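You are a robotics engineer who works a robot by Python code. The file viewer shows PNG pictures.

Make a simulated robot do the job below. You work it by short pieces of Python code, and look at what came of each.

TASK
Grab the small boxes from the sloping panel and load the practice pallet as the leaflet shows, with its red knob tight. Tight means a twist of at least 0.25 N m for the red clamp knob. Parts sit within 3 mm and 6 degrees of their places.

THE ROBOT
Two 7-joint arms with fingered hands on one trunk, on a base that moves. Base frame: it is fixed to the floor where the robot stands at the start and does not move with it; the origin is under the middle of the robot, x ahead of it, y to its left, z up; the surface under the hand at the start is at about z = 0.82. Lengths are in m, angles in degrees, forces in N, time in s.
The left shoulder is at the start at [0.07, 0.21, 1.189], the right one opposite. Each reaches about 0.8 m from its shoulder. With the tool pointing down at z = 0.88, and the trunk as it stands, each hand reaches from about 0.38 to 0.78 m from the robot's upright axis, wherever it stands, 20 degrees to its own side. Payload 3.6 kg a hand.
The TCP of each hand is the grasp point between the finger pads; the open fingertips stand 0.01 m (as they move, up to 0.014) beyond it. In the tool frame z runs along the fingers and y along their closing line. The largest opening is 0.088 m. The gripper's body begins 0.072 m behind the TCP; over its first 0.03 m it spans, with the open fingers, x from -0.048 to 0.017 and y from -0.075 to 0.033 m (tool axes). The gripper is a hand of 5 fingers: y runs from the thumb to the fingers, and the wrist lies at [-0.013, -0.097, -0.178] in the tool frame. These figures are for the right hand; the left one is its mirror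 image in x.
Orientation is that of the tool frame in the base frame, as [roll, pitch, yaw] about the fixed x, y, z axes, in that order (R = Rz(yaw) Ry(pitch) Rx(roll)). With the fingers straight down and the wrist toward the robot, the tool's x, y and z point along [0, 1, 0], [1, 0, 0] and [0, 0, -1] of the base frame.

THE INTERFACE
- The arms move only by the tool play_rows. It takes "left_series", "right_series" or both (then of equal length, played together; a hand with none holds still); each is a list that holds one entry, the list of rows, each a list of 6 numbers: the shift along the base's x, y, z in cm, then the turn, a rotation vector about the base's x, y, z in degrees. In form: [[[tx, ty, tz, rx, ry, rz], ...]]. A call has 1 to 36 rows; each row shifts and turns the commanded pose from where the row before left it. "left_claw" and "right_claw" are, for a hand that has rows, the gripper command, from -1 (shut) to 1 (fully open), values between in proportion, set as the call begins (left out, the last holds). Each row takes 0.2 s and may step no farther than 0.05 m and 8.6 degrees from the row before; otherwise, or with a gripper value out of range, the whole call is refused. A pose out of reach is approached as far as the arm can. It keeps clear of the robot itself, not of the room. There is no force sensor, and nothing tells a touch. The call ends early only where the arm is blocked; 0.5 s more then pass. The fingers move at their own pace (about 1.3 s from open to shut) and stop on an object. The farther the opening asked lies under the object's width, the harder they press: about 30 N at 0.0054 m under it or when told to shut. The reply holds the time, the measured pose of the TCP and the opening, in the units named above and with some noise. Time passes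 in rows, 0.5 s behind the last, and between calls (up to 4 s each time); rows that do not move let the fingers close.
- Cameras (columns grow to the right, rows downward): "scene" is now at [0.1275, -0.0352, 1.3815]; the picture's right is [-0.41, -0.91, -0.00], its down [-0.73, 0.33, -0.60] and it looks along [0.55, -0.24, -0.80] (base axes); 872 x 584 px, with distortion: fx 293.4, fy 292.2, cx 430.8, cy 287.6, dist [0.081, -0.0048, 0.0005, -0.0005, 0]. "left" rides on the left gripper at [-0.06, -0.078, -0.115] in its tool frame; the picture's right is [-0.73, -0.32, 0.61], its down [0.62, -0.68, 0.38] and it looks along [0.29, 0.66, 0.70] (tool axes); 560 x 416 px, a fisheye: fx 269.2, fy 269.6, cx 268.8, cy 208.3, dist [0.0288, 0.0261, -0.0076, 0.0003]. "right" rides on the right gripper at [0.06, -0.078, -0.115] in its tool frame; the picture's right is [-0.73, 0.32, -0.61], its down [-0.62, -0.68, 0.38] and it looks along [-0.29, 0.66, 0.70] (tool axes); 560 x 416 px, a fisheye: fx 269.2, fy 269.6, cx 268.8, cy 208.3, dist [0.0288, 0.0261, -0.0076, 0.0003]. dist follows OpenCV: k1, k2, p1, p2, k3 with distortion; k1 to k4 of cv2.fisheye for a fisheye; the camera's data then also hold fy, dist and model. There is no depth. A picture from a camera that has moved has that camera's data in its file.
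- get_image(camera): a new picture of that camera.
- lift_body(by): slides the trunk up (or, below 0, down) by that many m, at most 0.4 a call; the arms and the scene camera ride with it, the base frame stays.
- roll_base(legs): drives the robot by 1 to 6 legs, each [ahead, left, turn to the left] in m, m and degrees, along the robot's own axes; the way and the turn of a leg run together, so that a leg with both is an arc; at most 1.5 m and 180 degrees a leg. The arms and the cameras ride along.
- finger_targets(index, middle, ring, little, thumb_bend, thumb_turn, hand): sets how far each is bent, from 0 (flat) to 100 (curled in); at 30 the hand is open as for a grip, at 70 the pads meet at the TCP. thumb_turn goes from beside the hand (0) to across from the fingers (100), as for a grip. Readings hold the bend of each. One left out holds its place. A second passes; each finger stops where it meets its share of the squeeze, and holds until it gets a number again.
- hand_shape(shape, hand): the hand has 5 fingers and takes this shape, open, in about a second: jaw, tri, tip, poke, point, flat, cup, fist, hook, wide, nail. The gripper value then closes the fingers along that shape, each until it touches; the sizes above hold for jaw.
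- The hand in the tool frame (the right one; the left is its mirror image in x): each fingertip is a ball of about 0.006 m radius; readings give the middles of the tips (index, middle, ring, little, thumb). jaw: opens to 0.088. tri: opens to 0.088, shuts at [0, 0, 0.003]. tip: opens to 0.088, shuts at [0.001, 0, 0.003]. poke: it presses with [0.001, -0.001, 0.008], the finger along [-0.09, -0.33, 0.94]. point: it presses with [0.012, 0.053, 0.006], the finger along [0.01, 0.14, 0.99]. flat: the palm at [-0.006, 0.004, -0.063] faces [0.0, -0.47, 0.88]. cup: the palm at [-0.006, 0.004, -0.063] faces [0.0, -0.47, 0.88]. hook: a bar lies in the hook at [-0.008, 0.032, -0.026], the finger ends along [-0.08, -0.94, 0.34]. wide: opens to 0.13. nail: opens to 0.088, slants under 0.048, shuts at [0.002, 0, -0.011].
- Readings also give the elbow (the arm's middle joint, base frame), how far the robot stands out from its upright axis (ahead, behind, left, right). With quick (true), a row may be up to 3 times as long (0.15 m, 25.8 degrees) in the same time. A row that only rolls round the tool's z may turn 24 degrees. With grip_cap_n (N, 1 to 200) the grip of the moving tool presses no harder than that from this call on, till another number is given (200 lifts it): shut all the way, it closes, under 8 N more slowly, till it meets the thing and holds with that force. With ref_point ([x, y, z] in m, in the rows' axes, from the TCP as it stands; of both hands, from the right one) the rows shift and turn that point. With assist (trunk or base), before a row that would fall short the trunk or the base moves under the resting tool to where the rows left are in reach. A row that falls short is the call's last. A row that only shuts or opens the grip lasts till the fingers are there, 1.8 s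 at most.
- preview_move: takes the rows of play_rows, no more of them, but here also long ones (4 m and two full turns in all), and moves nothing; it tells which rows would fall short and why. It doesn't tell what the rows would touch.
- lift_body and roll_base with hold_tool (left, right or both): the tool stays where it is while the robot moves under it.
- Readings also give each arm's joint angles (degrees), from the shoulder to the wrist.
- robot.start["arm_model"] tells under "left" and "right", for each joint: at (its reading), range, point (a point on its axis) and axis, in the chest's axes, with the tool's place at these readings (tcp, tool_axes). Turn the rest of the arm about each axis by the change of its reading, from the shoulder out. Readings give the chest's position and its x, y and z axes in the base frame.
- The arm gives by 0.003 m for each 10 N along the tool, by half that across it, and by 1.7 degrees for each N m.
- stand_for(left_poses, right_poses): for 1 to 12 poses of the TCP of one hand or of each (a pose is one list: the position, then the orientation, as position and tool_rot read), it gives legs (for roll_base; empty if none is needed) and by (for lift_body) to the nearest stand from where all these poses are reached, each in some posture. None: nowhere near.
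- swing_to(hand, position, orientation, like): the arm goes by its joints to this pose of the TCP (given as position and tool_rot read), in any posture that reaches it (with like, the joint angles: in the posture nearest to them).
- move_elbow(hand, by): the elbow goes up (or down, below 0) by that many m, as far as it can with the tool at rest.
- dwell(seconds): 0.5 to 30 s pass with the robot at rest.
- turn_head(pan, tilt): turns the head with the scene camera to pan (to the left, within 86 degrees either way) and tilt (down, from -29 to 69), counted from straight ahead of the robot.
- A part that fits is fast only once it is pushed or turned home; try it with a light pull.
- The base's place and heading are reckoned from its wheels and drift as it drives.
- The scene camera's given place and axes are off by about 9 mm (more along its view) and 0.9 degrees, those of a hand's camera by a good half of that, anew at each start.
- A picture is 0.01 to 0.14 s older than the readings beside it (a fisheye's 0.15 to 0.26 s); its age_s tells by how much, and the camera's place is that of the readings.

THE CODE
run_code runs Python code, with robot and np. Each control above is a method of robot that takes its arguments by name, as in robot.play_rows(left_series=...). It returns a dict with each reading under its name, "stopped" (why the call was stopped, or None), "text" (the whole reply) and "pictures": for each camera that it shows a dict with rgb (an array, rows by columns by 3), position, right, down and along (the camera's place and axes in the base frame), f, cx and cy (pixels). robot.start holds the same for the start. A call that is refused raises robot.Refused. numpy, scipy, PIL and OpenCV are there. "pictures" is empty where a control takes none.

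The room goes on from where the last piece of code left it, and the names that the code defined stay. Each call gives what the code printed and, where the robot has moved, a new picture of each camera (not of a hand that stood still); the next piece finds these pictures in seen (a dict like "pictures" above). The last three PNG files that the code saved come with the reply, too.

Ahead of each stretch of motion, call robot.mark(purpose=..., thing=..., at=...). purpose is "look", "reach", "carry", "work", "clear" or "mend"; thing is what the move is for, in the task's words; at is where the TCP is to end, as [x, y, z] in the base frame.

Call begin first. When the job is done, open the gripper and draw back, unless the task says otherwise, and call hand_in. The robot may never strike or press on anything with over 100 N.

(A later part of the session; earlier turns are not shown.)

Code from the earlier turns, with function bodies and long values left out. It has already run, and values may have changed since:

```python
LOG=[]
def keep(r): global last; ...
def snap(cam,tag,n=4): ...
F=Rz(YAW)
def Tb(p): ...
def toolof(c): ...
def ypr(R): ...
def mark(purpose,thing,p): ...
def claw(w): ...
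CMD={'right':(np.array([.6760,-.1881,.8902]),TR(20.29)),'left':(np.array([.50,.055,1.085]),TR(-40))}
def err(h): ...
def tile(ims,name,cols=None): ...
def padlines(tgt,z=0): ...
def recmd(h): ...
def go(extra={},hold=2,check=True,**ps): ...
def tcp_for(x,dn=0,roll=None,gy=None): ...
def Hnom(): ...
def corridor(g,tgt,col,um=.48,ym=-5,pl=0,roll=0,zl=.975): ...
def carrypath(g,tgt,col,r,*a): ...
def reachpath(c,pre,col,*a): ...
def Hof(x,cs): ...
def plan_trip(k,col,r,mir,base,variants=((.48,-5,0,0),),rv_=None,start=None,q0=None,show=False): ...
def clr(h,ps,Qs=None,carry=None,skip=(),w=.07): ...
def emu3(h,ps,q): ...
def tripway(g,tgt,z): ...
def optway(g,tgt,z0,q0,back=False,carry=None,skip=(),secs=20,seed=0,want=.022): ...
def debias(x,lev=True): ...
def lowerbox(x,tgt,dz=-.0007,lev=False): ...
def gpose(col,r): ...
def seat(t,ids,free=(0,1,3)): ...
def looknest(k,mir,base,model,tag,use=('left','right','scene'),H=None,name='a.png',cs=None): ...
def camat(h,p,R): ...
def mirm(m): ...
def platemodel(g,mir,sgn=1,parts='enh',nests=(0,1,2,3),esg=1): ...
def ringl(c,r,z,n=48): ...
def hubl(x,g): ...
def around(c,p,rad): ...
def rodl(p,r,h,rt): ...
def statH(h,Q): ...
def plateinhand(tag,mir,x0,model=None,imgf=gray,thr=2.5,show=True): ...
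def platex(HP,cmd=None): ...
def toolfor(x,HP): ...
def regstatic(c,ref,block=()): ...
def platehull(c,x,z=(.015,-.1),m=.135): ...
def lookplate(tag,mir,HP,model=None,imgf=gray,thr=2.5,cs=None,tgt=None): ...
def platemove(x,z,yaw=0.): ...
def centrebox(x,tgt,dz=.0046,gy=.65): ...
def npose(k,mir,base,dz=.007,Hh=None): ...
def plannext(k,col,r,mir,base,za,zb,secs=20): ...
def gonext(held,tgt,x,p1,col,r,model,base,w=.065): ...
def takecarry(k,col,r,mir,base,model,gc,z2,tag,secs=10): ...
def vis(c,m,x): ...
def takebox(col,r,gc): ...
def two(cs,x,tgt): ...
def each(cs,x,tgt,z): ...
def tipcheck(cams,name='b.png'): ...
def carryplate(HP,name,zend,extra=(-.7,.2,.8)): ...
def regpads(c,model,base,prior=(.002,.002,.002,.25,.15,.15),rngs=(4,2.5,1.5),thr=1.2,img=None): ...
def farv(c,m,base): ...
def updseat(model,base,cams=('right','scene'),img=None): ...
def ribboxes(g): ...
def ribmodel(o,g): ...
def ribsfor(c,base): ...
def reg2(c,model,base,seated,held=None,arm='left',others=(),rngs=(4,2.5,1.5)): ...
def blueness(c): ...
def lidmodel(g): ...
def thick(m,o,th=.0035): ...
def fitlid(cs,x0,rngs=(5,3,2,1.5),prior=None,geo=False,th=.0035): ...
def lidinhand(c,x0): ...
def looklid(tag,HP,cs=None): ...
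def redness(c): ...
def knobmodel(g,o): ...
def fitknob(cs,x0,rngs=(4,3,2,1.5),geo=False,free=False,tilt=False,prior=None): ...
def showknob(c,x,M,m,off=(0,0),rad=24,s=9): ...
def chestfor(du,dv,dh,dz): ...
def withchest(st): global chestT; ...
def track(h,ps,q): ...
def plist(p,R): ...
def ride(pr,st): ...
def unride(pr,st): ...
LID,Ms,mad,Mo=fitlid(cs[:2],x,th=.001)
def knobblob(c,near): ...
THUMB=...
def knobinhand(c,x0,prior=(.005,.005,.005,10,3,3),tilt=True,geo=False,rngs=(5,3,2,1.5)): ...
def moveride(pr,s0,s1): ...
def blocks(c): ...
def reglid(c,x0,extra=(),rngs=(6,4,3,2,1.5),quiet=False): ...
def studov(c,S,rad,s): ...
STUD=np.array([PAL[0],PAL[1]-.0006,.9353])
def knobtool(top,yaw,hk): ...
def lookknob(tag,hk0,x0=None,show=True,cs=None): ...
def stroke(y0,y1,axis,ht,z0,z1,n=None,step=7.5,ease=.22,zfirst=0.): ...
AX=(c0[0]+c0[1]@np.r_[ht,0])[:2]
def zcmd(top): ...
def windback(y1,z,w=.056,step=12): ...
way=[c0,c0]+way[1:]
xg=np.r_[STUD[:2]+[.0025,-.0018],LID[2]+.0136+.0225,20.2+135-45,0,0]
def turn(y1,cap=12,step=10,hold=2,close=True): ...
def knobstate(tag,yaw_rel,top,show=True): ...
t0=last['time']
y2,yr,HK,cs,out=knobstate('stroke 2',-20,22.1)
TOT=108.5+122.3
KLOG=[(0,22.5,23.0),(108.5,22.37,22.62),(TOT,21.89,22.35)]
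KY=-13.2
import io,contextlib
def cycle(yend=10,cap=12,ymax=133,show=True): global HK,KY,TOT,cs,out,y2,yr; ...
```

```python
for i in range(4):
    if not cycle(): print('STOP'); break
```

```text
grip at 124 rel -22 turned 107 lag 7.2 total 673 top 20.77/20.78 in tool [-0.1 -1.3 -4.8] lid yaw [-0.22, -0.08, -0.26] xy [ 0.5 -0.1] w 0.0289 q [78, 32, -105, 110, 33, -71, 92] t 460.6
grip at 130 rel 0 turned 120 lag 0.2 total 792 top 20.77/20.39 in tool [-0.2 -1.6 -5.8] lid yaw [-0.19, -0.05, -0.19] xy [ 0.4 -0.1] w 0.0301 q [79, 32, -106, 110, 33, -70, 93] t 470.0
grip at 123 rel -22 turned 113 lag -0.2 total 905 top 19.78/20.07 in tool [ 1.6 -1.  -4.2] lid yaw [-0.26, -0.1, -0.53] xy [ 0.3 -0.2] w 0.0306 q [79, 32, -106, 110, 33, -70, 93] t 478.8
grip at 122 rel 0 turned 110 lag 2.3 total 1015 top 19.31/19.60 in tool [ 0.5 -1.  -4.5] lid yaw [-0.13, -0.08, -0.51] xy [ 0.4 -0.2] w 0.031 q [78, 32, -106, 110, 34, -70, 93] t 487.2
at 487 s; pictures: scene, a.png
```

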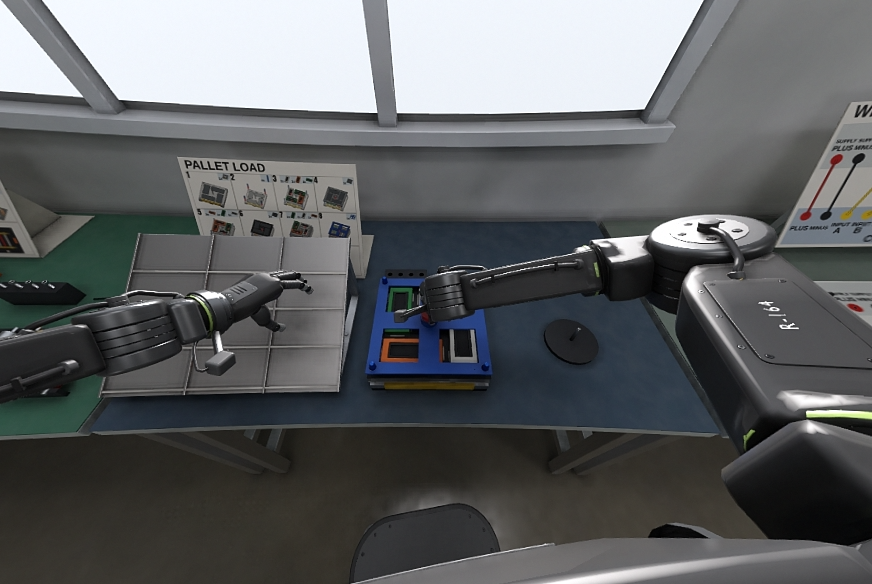

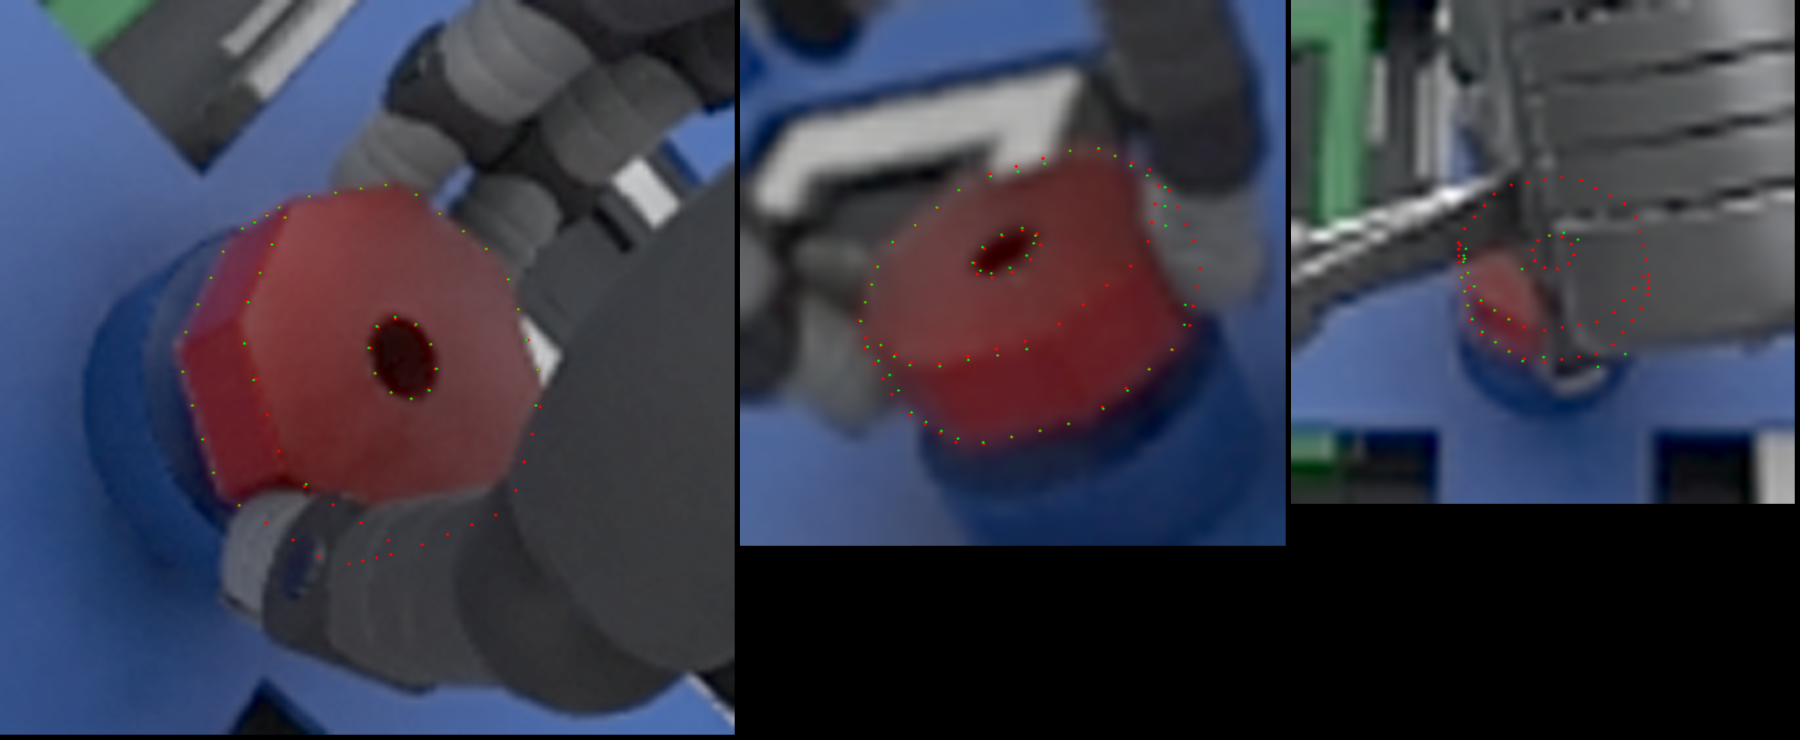

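```python
def check(expyaw,top,show=True):
    global y2,yr,HK,cs,out
    yh=float(ypr(CMD['right'][1])[0])
    with contextlib.redirect_stdout(io.StringIO()):
        y2,yr,HK,cs,out=knobstate('stroke',expyaw-yh,top,show=show)
    lag=(yr[3]-expyaw+7)%45-7; h=LID[2]+.0136; lidyaw=[round(float(o[0][3]-LID[3]),2) for o in out]
    p,R=toolof(cs[2]); ye=float(ypr(F.T@R)[0])-yh
    print(f"   hand {yh:.0f} (meas {ye:+.2f}) lag {lag:.1f} top {(yr[2]-h)*1e3:.2f}/{(y2[2]-h)*1e3:.2f} in tool {(HK[1]*1e3).round(1)} lid yaw {lidyaw} xy {((out[1][0]-LID)[:2]*1e3).round(1)} w {last['right_width']} tips {(np.array(last['right_fingertips'])[[0,1,4],:2]*1e3).round(1).tolist()} t {last['time']}")
    return lag,lidyaw
def cycle2(nseg=3,yend=10,cap=14,ymax=133):
    global KY,TOT
    top=23.05-1.25*TOT/360
    ys=KY+22.5*np.floor((ymax-KY)/22.5); rel0=(KY-ys+22.5)%45-22.5
    mark('work','red knob',np.r_[AX,zcmd(top-.6)]); windback(ys,zcmd(top-.6)); print(f'grip at {ys:.0f} rel {rel0:.0f}')
    KY=ys+rel0; Y=np.linspace(ys,yend,nseg+1)
    for k in range(nseg):
        turn(Y[k+1],cap=cap,close=k==0,hold=1); d=Y[k]-Y[k+1]
        lag,lidyaw=check(KY-d,top-.4); KY=KY-d+lag; TOT+=d-lag
        if lag>(10 if k==0 else 5) or abs(lidyaw[1])>1: print('STOP total',round(TOT)); return False
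    print('total',round(TOT)); return True
ok=cycle2()
```

```text
grip at 125 rel -22
   hand 87 (meas +0.09) lag 1.3 top 19.69/19.88 in tool [ 1.  -0.7 -5.3] lid yaw [-0.13, -0.05, -0.0] xy [ 0.3 -0.1] w 0.0305 tips [[8.3, 20.7], [-6.4, 20.8], [-0.9, -23.9]] t 494.3
   hand 48 (meas -0.20) lag -0.3 top 19.23/19.50 in tool [ 1.1 -0.7 -4.8] lid yaw [-0.26, -0.09, -1.39] xy [ 0.3 -0.2] w 0.0286 tips [[7.8, 21.0], [-7.8, 20.8], [0.1, -24.4]] t 495.8
   hand 10 (meas -0.34) lag -1.7 top 18.69/19.10 in tool [ 0.9 -0.6 -4.5] lid yaw [-0.21, -0.1, -0.13] xy [ 0.5 -0.2] w 0.0298 tips [[7.6, 19.6], [-7.8, 20.8], [-1.4, -24.6]] t 497.6
total 1131
at 498 s; pictures: scene, a.png
```

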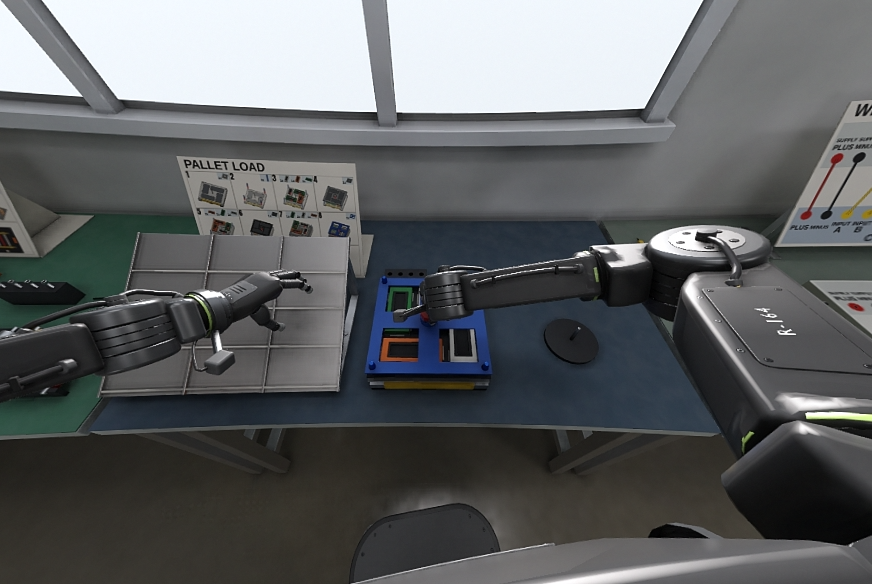

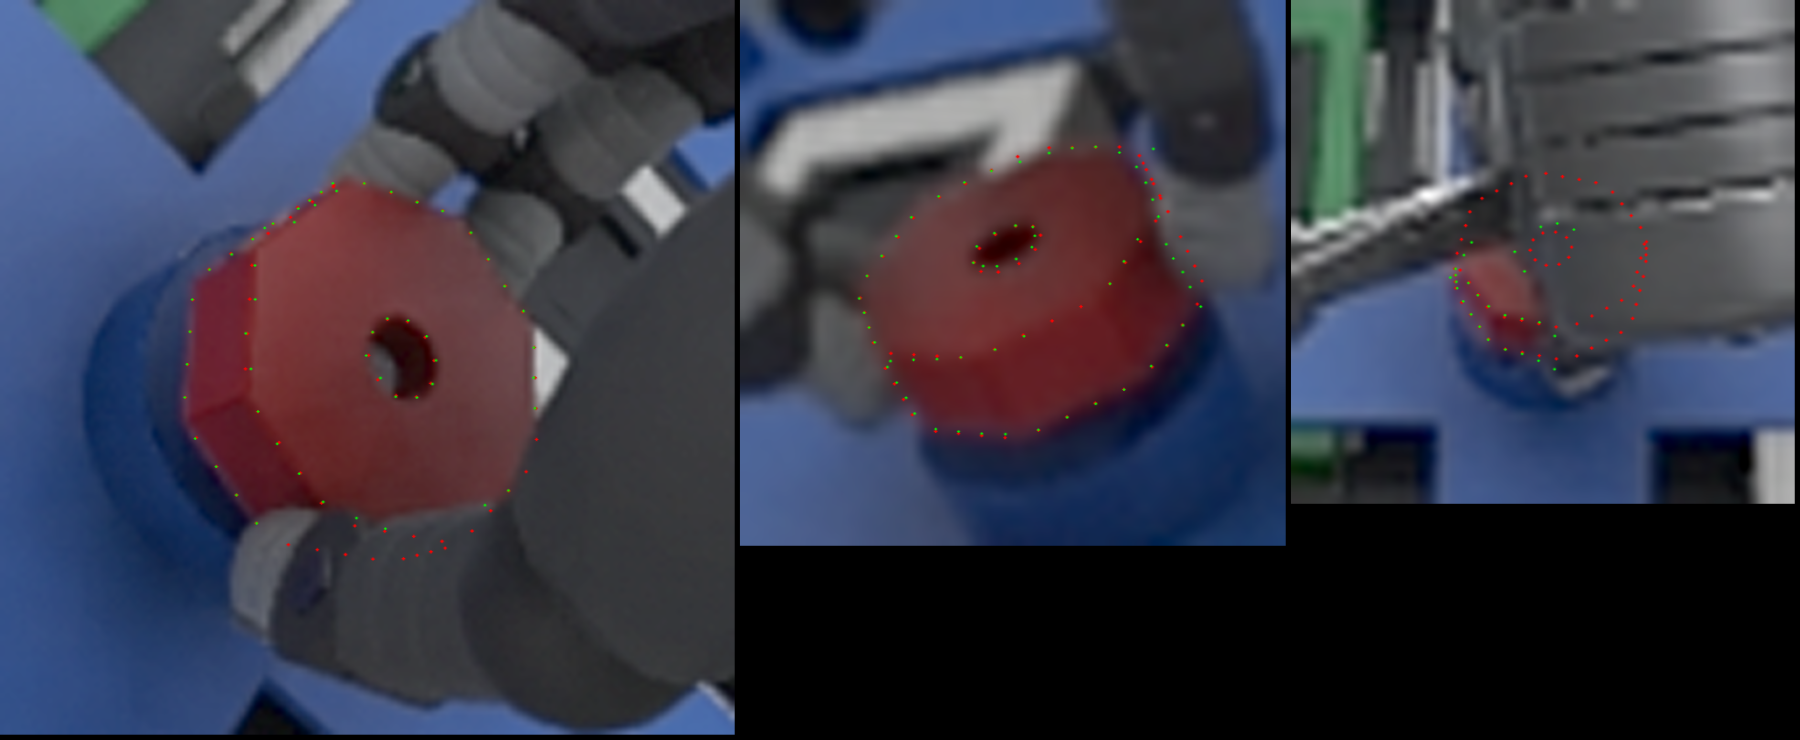

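```python
for i in range(3):
    ok=cycle2()
    if not ok: break
```

```text
grip at 122 rel 0
   hand 85 (meas -0.03) lag 2.6 top 19.16/19.52 in tool [ 1.3 -1.4 -5.1] lid yaw [-0.2, -0.05, -0.05] xy [ 0.4 -0.2] w 0.0303 tips [[7.8, 21.3], [-7.0, 21.7], [-0.4, -23.2]] t 505.0
   hand 47 (meas -0.12) lag 2.6 top 18.87/19.23 in tool [ 0.9 -1.2 -4.7] lid yaw [-0.17, -0.07, -2.21] xy [ 0.4 -0.3] w 0.03 tips [[7.8, 21.3], [-7.0, 21.7], [1.3, -23.3]] t 506.4
   hand 10 (meas +0.03) lag -1.2 top 19.01/18.84 in tool [ 1.3 -1.5 -4.8] lid yaw [-0.09, -0.13, -2.24] xy [ 0.6 -0.3] w 0.0296 tips [[7.8, 21.3], [-6.9, 21.3], [1.3, -23.3]] t 507.8
total 1239
grip at 126 rel -22
   hand 88 (meas -0.08) lag 0.1 top 18.86/19.02 in tool [ 1.8 -1.6 -4.8] lid yaw [-0.23, -0.05, -1.68] xy [ 0.5 -0.3] w 0.03 tips [[7.9, 20.9], [-6.3, 20.2], [-1.5, -24.0]] t 515.4
   hand 49 (meas -0.21) lag -1.4 top 18.46/18.67 in tool [ 1.4 -1.2 -4.3] lid yaw [-0.23, -0.08, -1.62] xy [ 0.3 -0.2] w 0.0285 tips [[8.2, 20.0], [-8.1, 19.7], [0.2, -24.7]] t 516.9
   hand 10 (meas -0.25) lag -0.5 top 17.34/18.25 in tool [ 1.4 -0.8 -3.1] lid yaw [-0.21, -0.07, -1.78] xy [ 0.3 -0.2] w 0.0283 tips [[8.2, 20.0], [-8.2, 18.3], [0.2, -24.7]] t 518.3
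total 1357
grip at 121 rel 0
   hand 84 (meas -0.21) lag 1.2 top 16.93/18.73 in tool [ 0.2 -1.  -3. ] lid yaw [-0.26, -0.08, -0.26] xy [ 0.4 -0.3] w 0.0297 tips [[8.0, 21.4], [-7.3, 20.9], [-0.7, -23.6]] t 525.4
   hand 47 (meas -0.36) lag 0.7 top 16.95/18.51 in tool [ 0.3 -1.2 -3. ] lid yaw [-0.2, -0.08, -0.81] xy [ 0.3 -0.3] w 0.0293 tips [[8.0, 21.4], [-7.3, 20.9], [-0.1, -23.4]] t 527.0
   hand 10 (meas -0.22) lag 2.2 top 17.18/18.26 in tool [ 0.3 -1.2 -3.1] lid yaw [-0.2, -0.11, -1.46] xy [ 0.4 -0.1] w 0.0293 tips [[6.7, 20.3], [-6.0, 21.0], [-0.1, -23.4]] t 528.4
total 1463
at 528 s; pictures: scene, a.png
```

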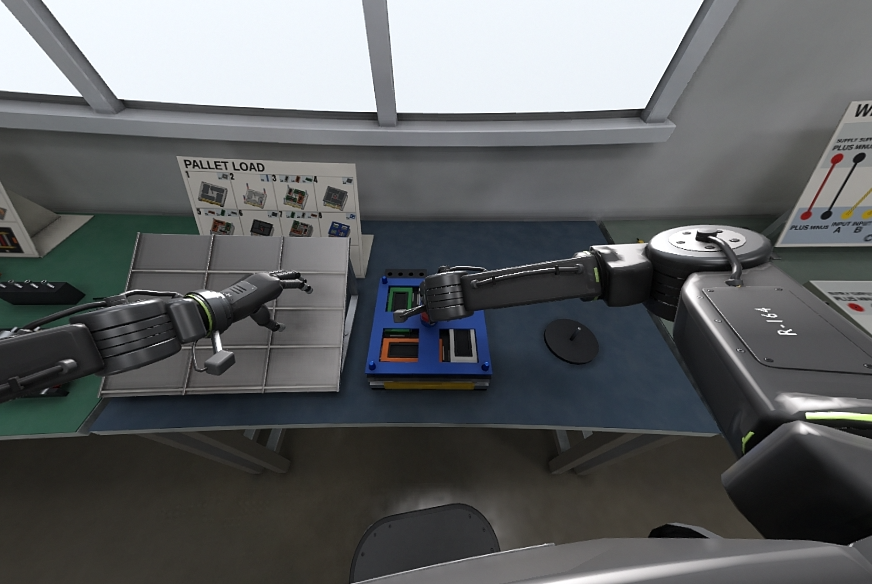

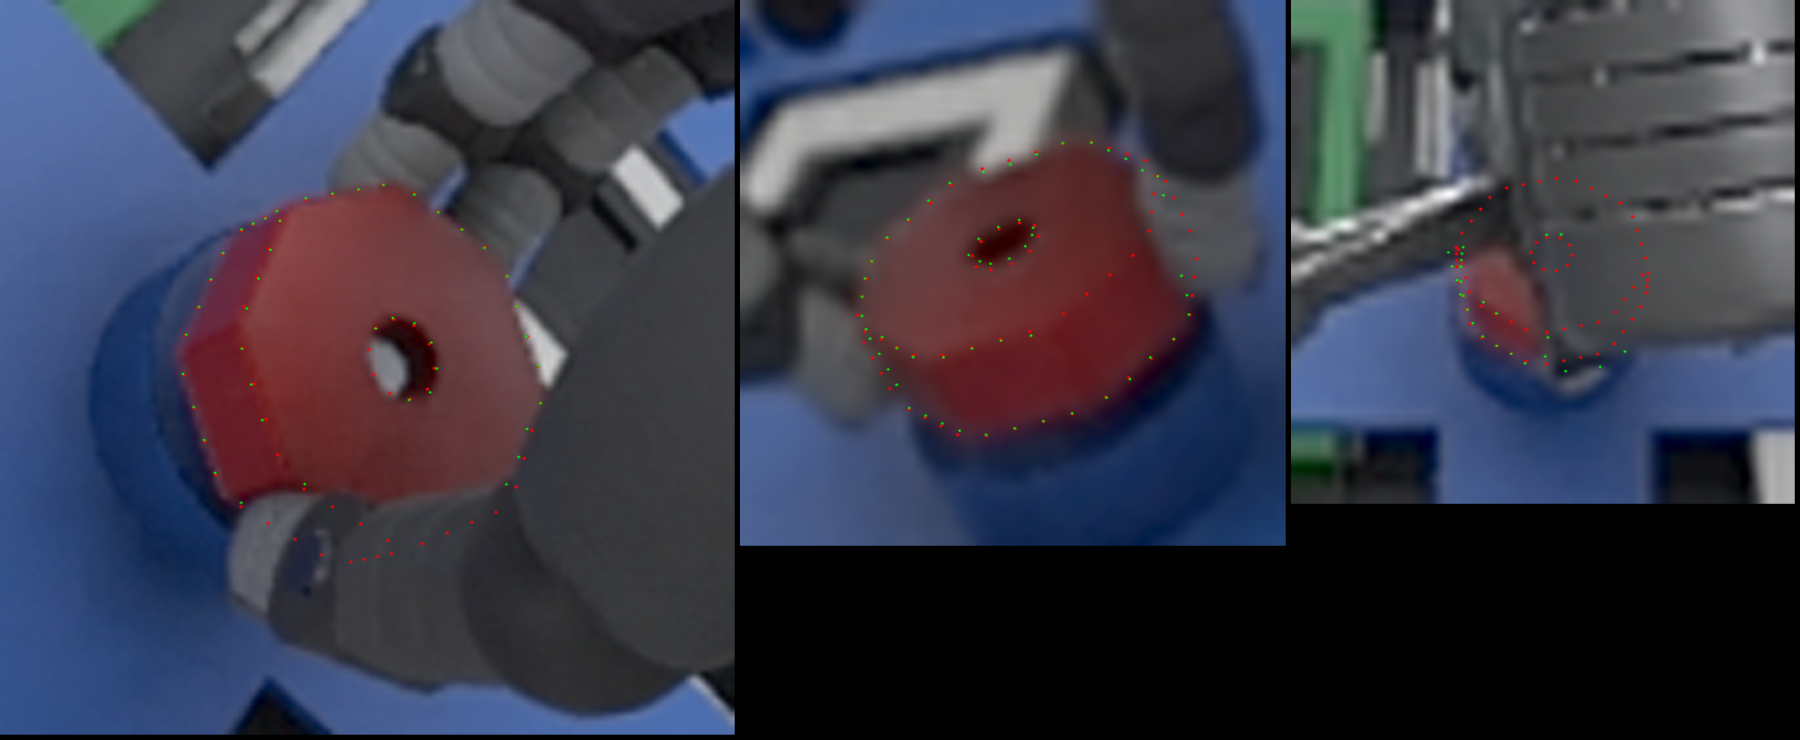

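```python
for i in range(2):
    ok=cycle2()
    if not ok: break
```

```text
grip at 127 rel -22
   hand 88 (meas -0.01) lag 12.0 top 18.61/18.66 in tool [-0.4 -1.8 -5.8] lid yaw [-0.26, -0.11, -0.13] xy [ 0.3 -0.2] w 0.0295 tips [[7.9, 18.8], [-8.0, 20.0], [-1.9, -23.2]] t 535.5
STOP total 1490
at 536 s; pictures: scene, right, a.png
```

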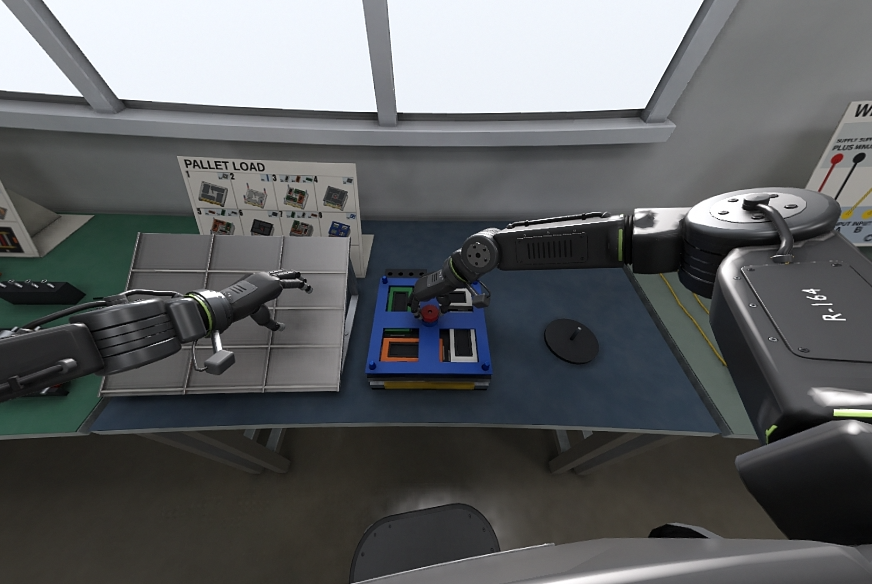

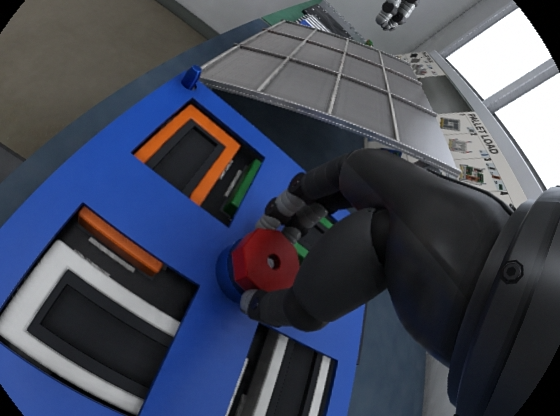

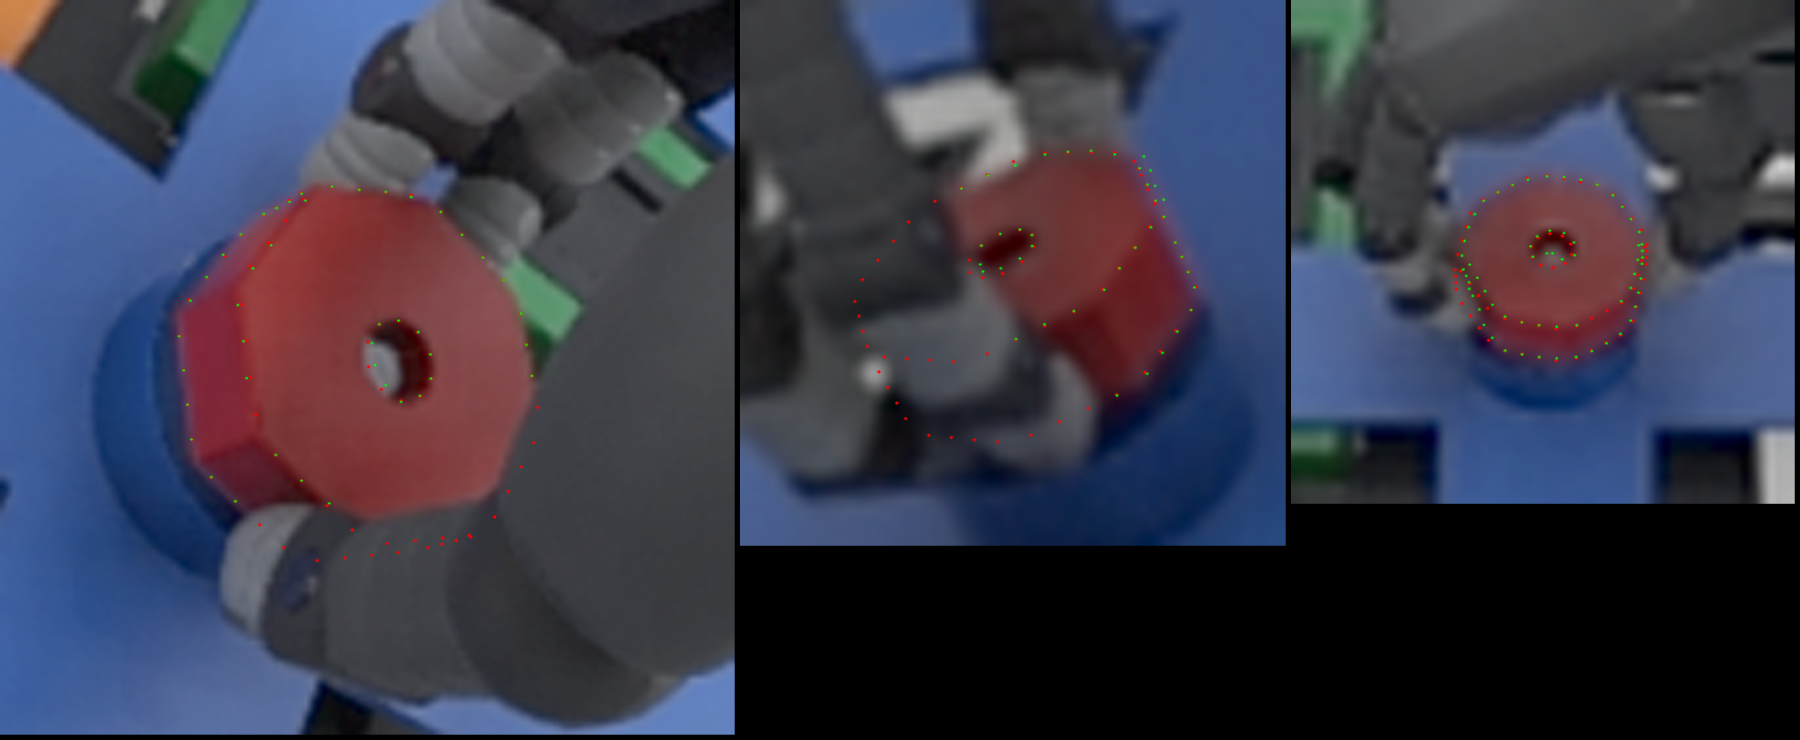

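```python
def tighten(d,cap,close=False,step=6):
    global KY,TOT
    yh=float(ypr(CMD['right'][1])[0]); mark('work','red knob',CMD['right'][0])
    turn(yh-d,cap=cap,close=close,hold=2,step=step)
    lag,lidyaw=check(KY-d,18.); KY=KY-d+lag; TOT+=d-lag; print('knob turned',round(d-lag,1),'total',round(TOT),'rel',round((KY-(yh-d)+22.5)%45-22.5,1),'KY',round(KY,1))
    err('right'); return lag,lidyaw
tighten(20,22)
```

```text
hand 68 (meas +0.27) lag 1.2 top 18.91/18.56 in tool [-0.6 -1.7 -6. ] lid yaw [-0.22, -0.13, -0.61] xy [ 0.3 -0.2] w 0.0264 tips [[7.9, 18.8], [-8.7, 20.1], [-0.6, -23.0]] t 537.0
knob turned 18.8 total 1509 rel -9.3 KY 58.4
right at [ 0.4786 -0.2125  0.9328] [68.  -0.2 -0.1] meas-cmd mm [-1.4  1.3 -2.9] deg [ 0.12 -0.21  0.27] w 0.0264 q [93, 35, -123, 101, 76, -22, 14] t 537.0
at 537 s; pictures: scene, right, a.png
```

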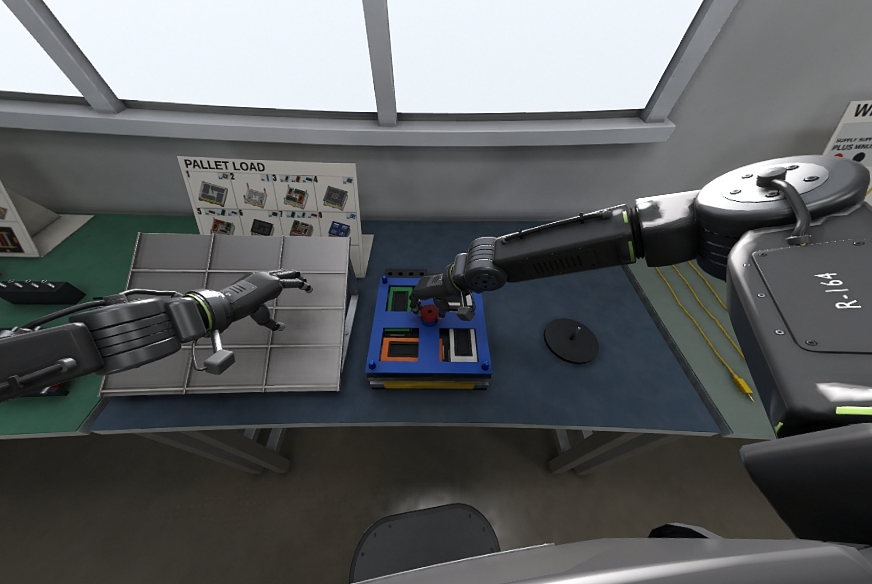

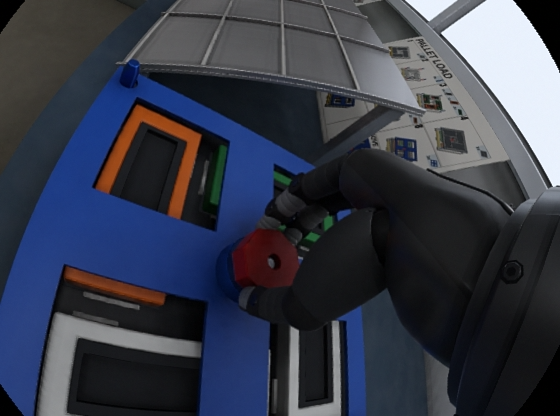

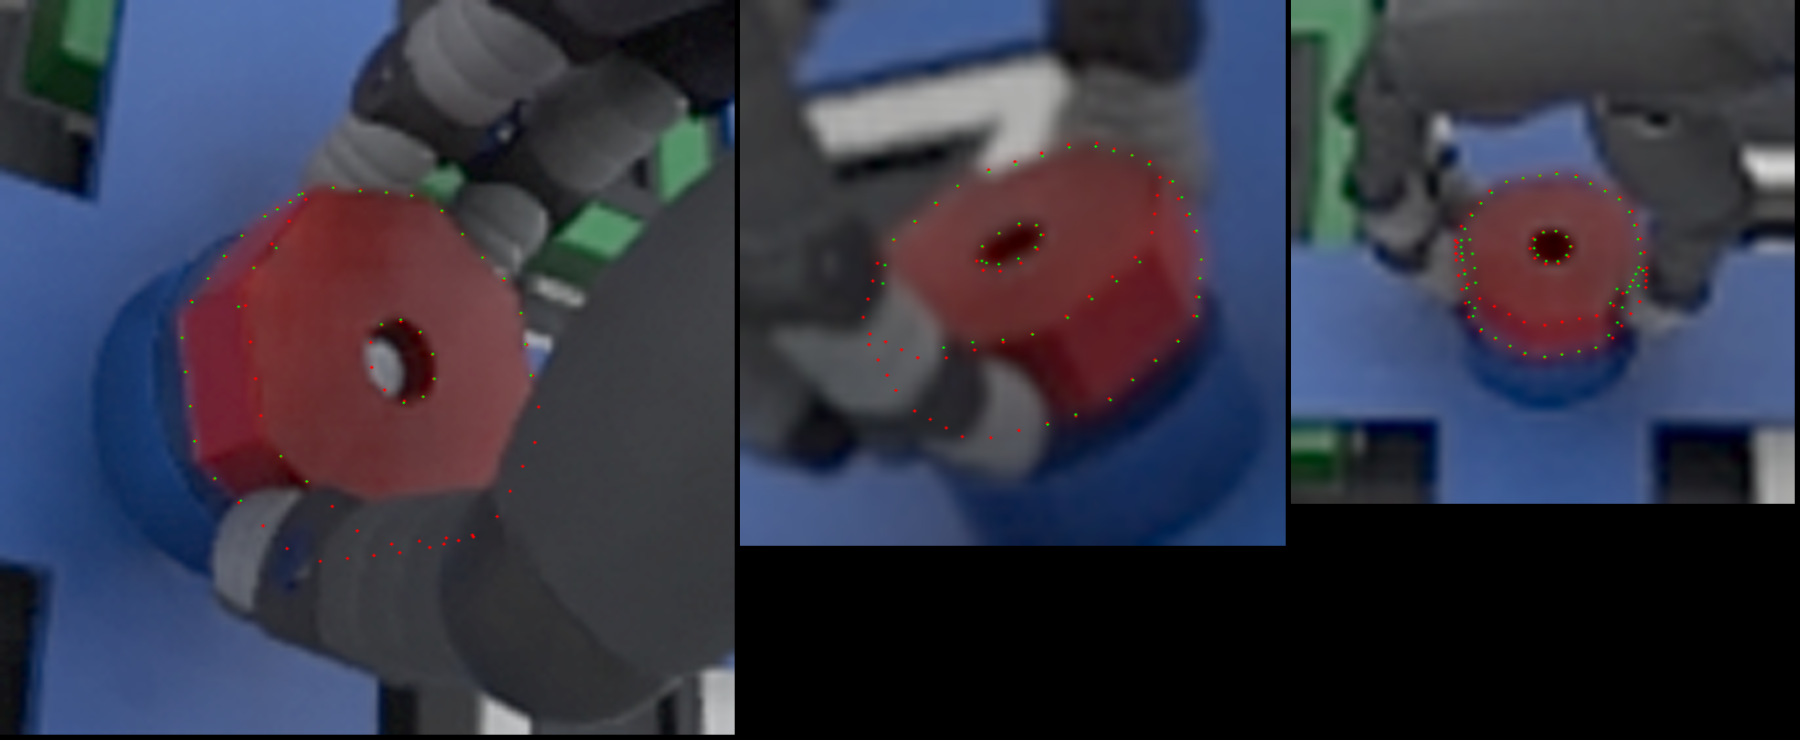

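```python
tighten(25,22)
```

```text
hand 43 (meas -0.01) lag 5.2 top 18.90/18.55 in tool [-1.3 -2.3 -6.2] lid yaw [-0.32, -0.14, -0.76] xy [ 0.3 -0.2] w 0.0259 tips [[7.9, 18.4], [-7.7, 20.1], [-1.9, -22.9]] t 538.9
knob turned 19.8 total 1529 rel -4.2 KY 38.6
right at [ 0.4804 -0.212   0.933 ] [42.7 -0.1  0.1] meas-cmd mm [ 0.4  1.8 -2.7] deg [ 0.12  0.01 -0.01] w 0.0259 q [82, 38, -110, 108, 42, -43, 58] t 538.9
at 539 s; pictures: scene, right, a.png
```

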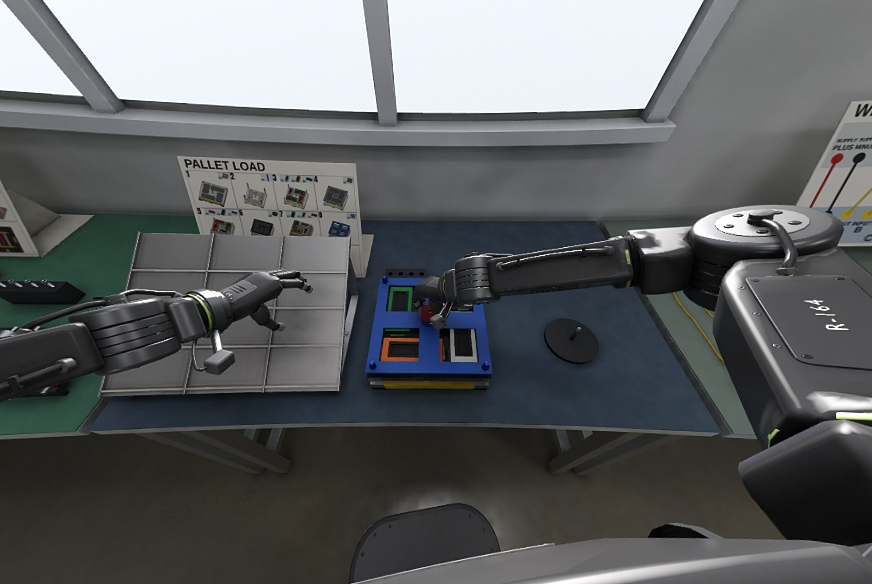

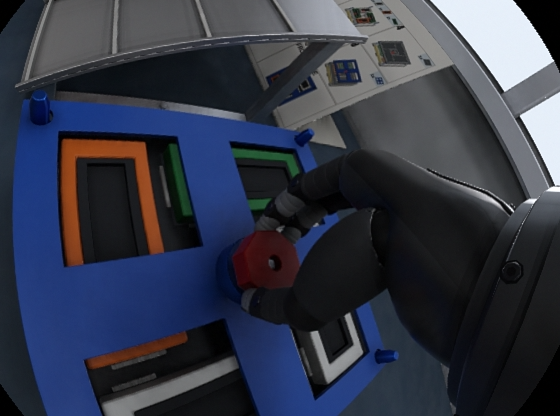

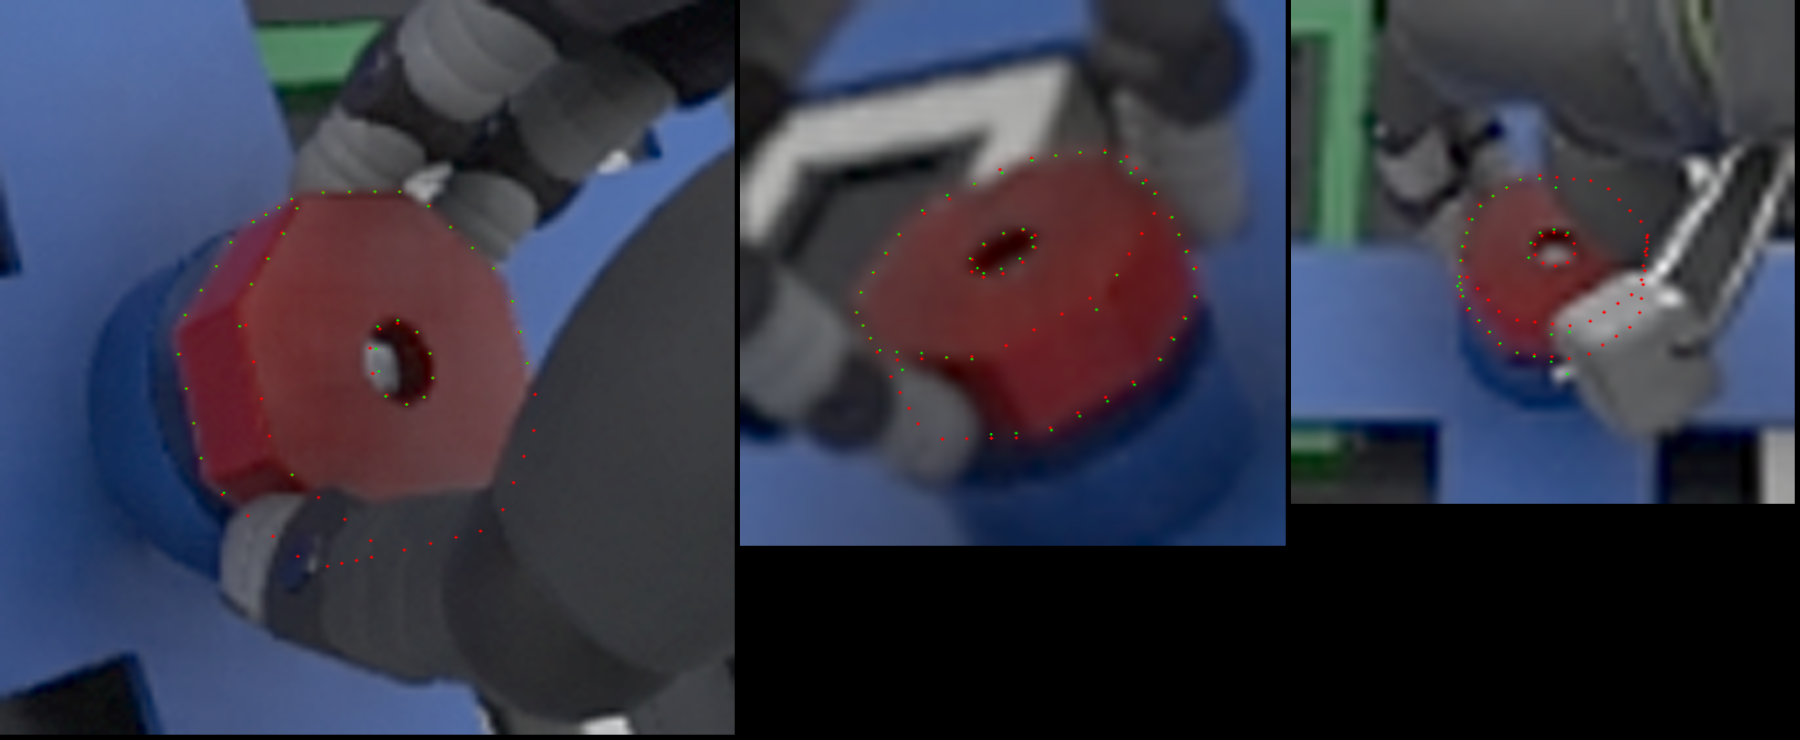

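```python
tighten(25,22)
```

```text
hand 18 (meas +0.59) lag 36.8 top 4.77/11.76 in tool [-5.7  8.6  8.3] lid yaw [-0.32, -0.23, -0.45] xy [ 0.5 -0.2] w 0.0259 tips [[7.9, 18.4], [-7.9, 20.9], [-0.2, -23.5]] t 540.8
knob turned -11.8 total 1517 rel -12.4 KY 50.4
right at [ 0.4797 -0.2098  0.9338] [18.3 -0.2  0.1] meas-cmd mm [-0.3  4.  -1.8] deg [ 0.17 -0.14  0.59] w 0.0259 q [76, 34, -104, 110, 33, -65, 83] t 540.8
at 541 s; pictures: scene, right, a.png
```

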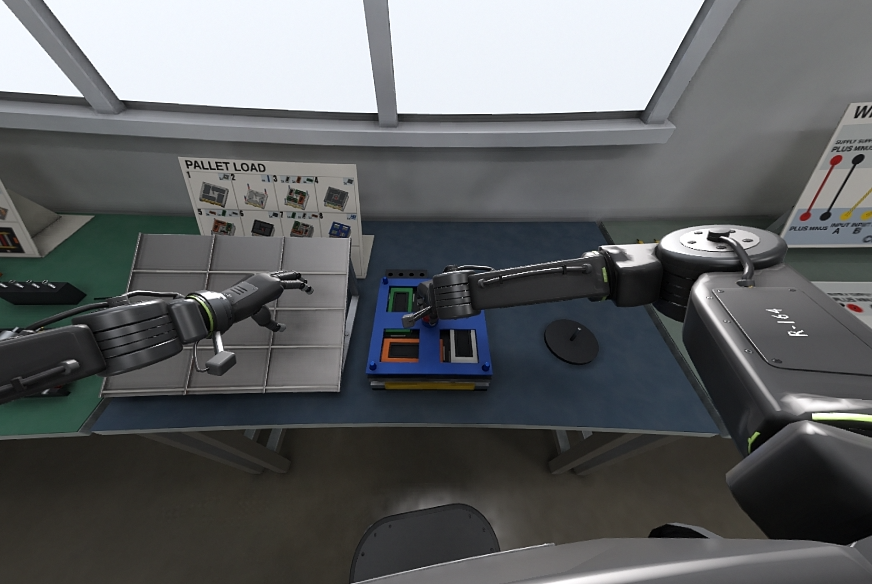

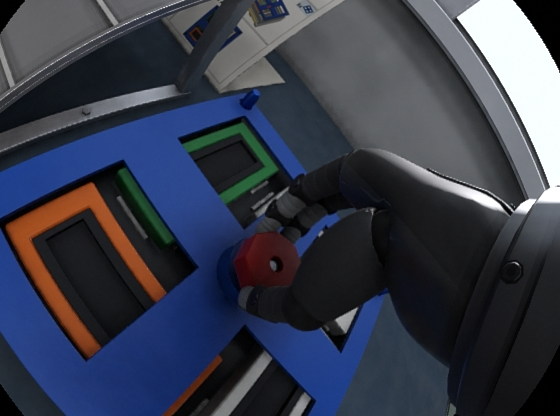

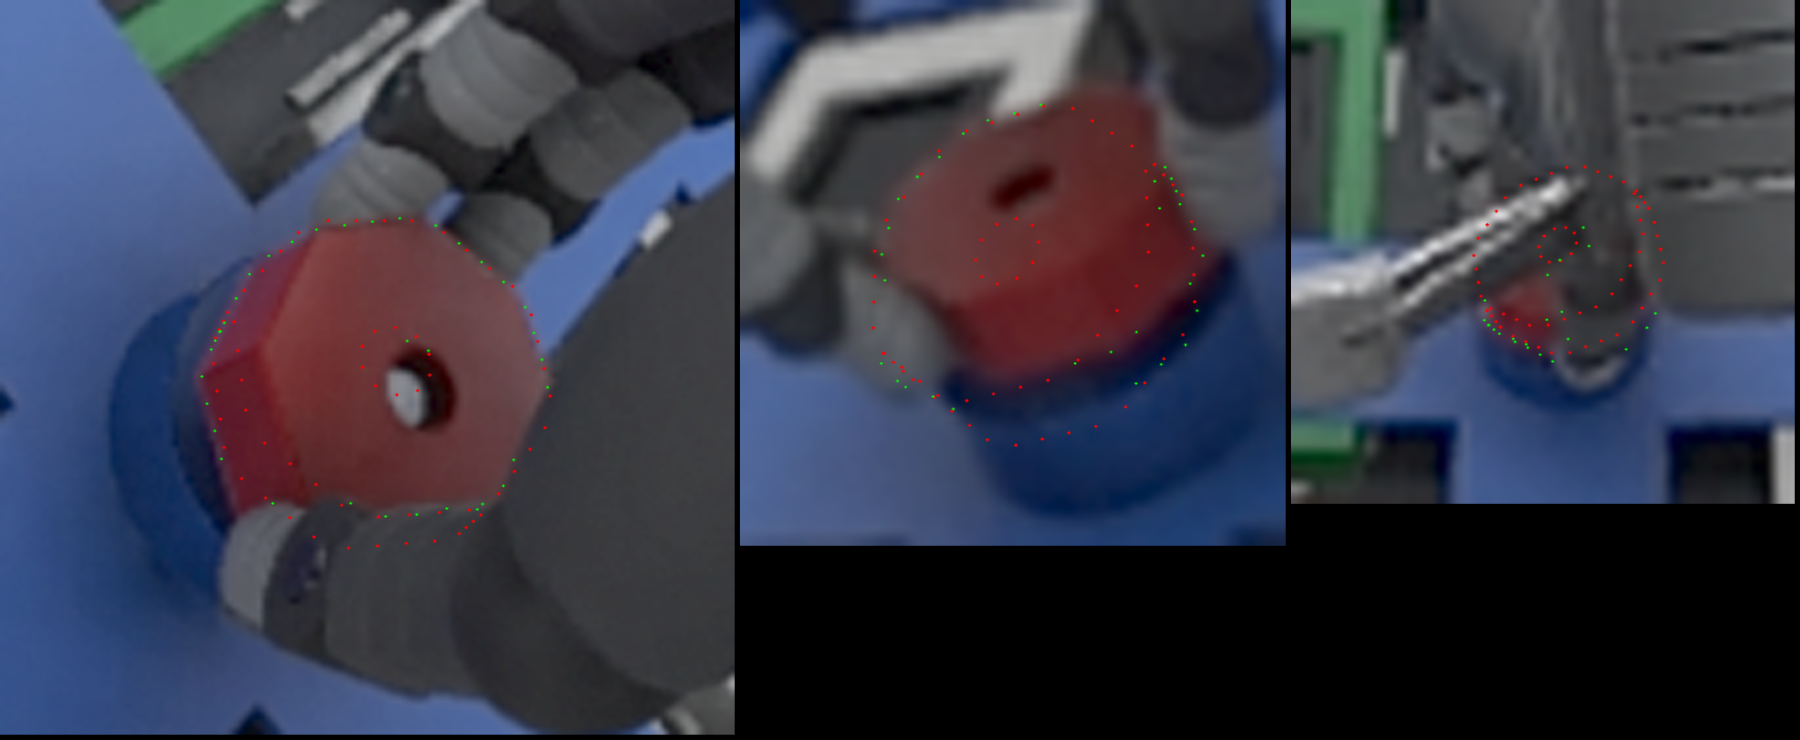

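```python
def refit(cs,yaws,top=18.4,show=True):
    """knob on the stud: only its turn and height are free; cameras placed by the lid"""
    res=[]
    cs[0]['block']=[]; cs[1]['block']=[]; cs[2]['block']=[THUMB]
    for yw in yaws:
        x0=np.r_[STUD[:2],LID[2]+.0136+top*1e-3,yw,0,0]
        o=fitknob([cs[2]],x0,prior=[.0007,.0007,.0005,20,.5,.5],tilt=True,rngs=(4,3,2,1.5)); n=sum(M['ok'].sum() for M in o[1][0]); res.append((o[5]-.15*n,o))
    res.sort(key=lambda r:r[0]); y=res[0][1][0]
    y2,M2,mad2,Mo2,_,_=fitknob([cs[0],cs[2]],y,rngs=(2,1.5),prior=[.001,.001,.001,5,1,1],tilt=True)
    p,R=toolof(cs[2]); 
    print('knob yaw right',round(y[3],1),'both',round(y2[3],1),'top',round((y2[2]-LID[2]-.0136)*1e3,2),'xy',((y2[:2]-STUD[:2])*1e3).round(1),'mad',round(mad2,2),[(round(r[0],1),round(r[1][0][3],1)) for r in res])
    if show: tile([showknob(cs[2],y2,M2[1],Mo2[1],rad=70,s=6),showknob(cs[0],y2,M2[0],Mo2[0],rad=26,s=16)],'a.png')
    return y2
yk=refit(cs,(14,22,30,38))
for r in LOG[-9:]:
    if 'right_position' in r: print(r['time'],Tb(r['right_position']).round(4),r['right_tool_rot'],r['right_bend'],r['right_width'])
```

```text
knob yaw right 19.0 both 18.9 top 18.39 xy [-0.  -0.4] mad 0.3 [(np.float64(-4.6), np.float64(19.0)), (np.float64(-4.6), np.float64(19.0)), (np.float64(-4.6), np.float64(19.0)), (np.float64(-4.4), np.float64(20.3))]
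522.4 [ 0.4794 -0.2122  0.9354] [179.8, 0.1, -166.9] [45.0, 45.0, 95.0, 96.0, 44.0, 99.0] 0.0567
525.4 [ 0.4802 -0.2131  0.9359] [179.9, 0.0, 156.2] [56.0, 57.0, 100.0, 100.0, 56.0, 100.0] 0.0297
527.0 [ 0.4805 -0.2133  0.9352] [180.0, 0.0, 119.1] [56.0, 57.0, 100.0, 100.0, 56.0, 100.0] 0.0293
528.4 [ 0.4822 -0.2137  0.9356] [179.8, -0.1, 82.4] [56.0, 56.0, 100.0, 100.0, 58.0, 100.0] 0.0293
532.8 [ 0.4796 -0.2139  0.9336] [179.6, -0.1, -161.2] [44.0, 45.0, 95.0, 96.0, 44.0, 99.0] 0.0564
535.5 [ 0.4791 -0.2128  0.9349] [180.0, -0.3, 160.3] [58.0, 57.0, 100.0, 100.0, 58.0, 100.0] 0.0295
537.0 [ 0.4793 -0.2124  0.9349] [179.8, 0.1, 140.6] [58.0, 57.0, 100.0, 100.0, 60.0, 100.0] 0.0264
538.9 [ 0.4794 -0.2122  0.9337] [180.0, -0.2, 115.4] [59.0, 57.0, 100.0, 100.0, 60.0, 100.0] 0.0259
540.8 [ 0.4791 -0.21    0.9341] [179.8, -0.1, 91.0] [59.0, 57.0, 100.0, 100.0, 60.0, 100.0] 0.0259
at 541 s; pictures: a.png
```

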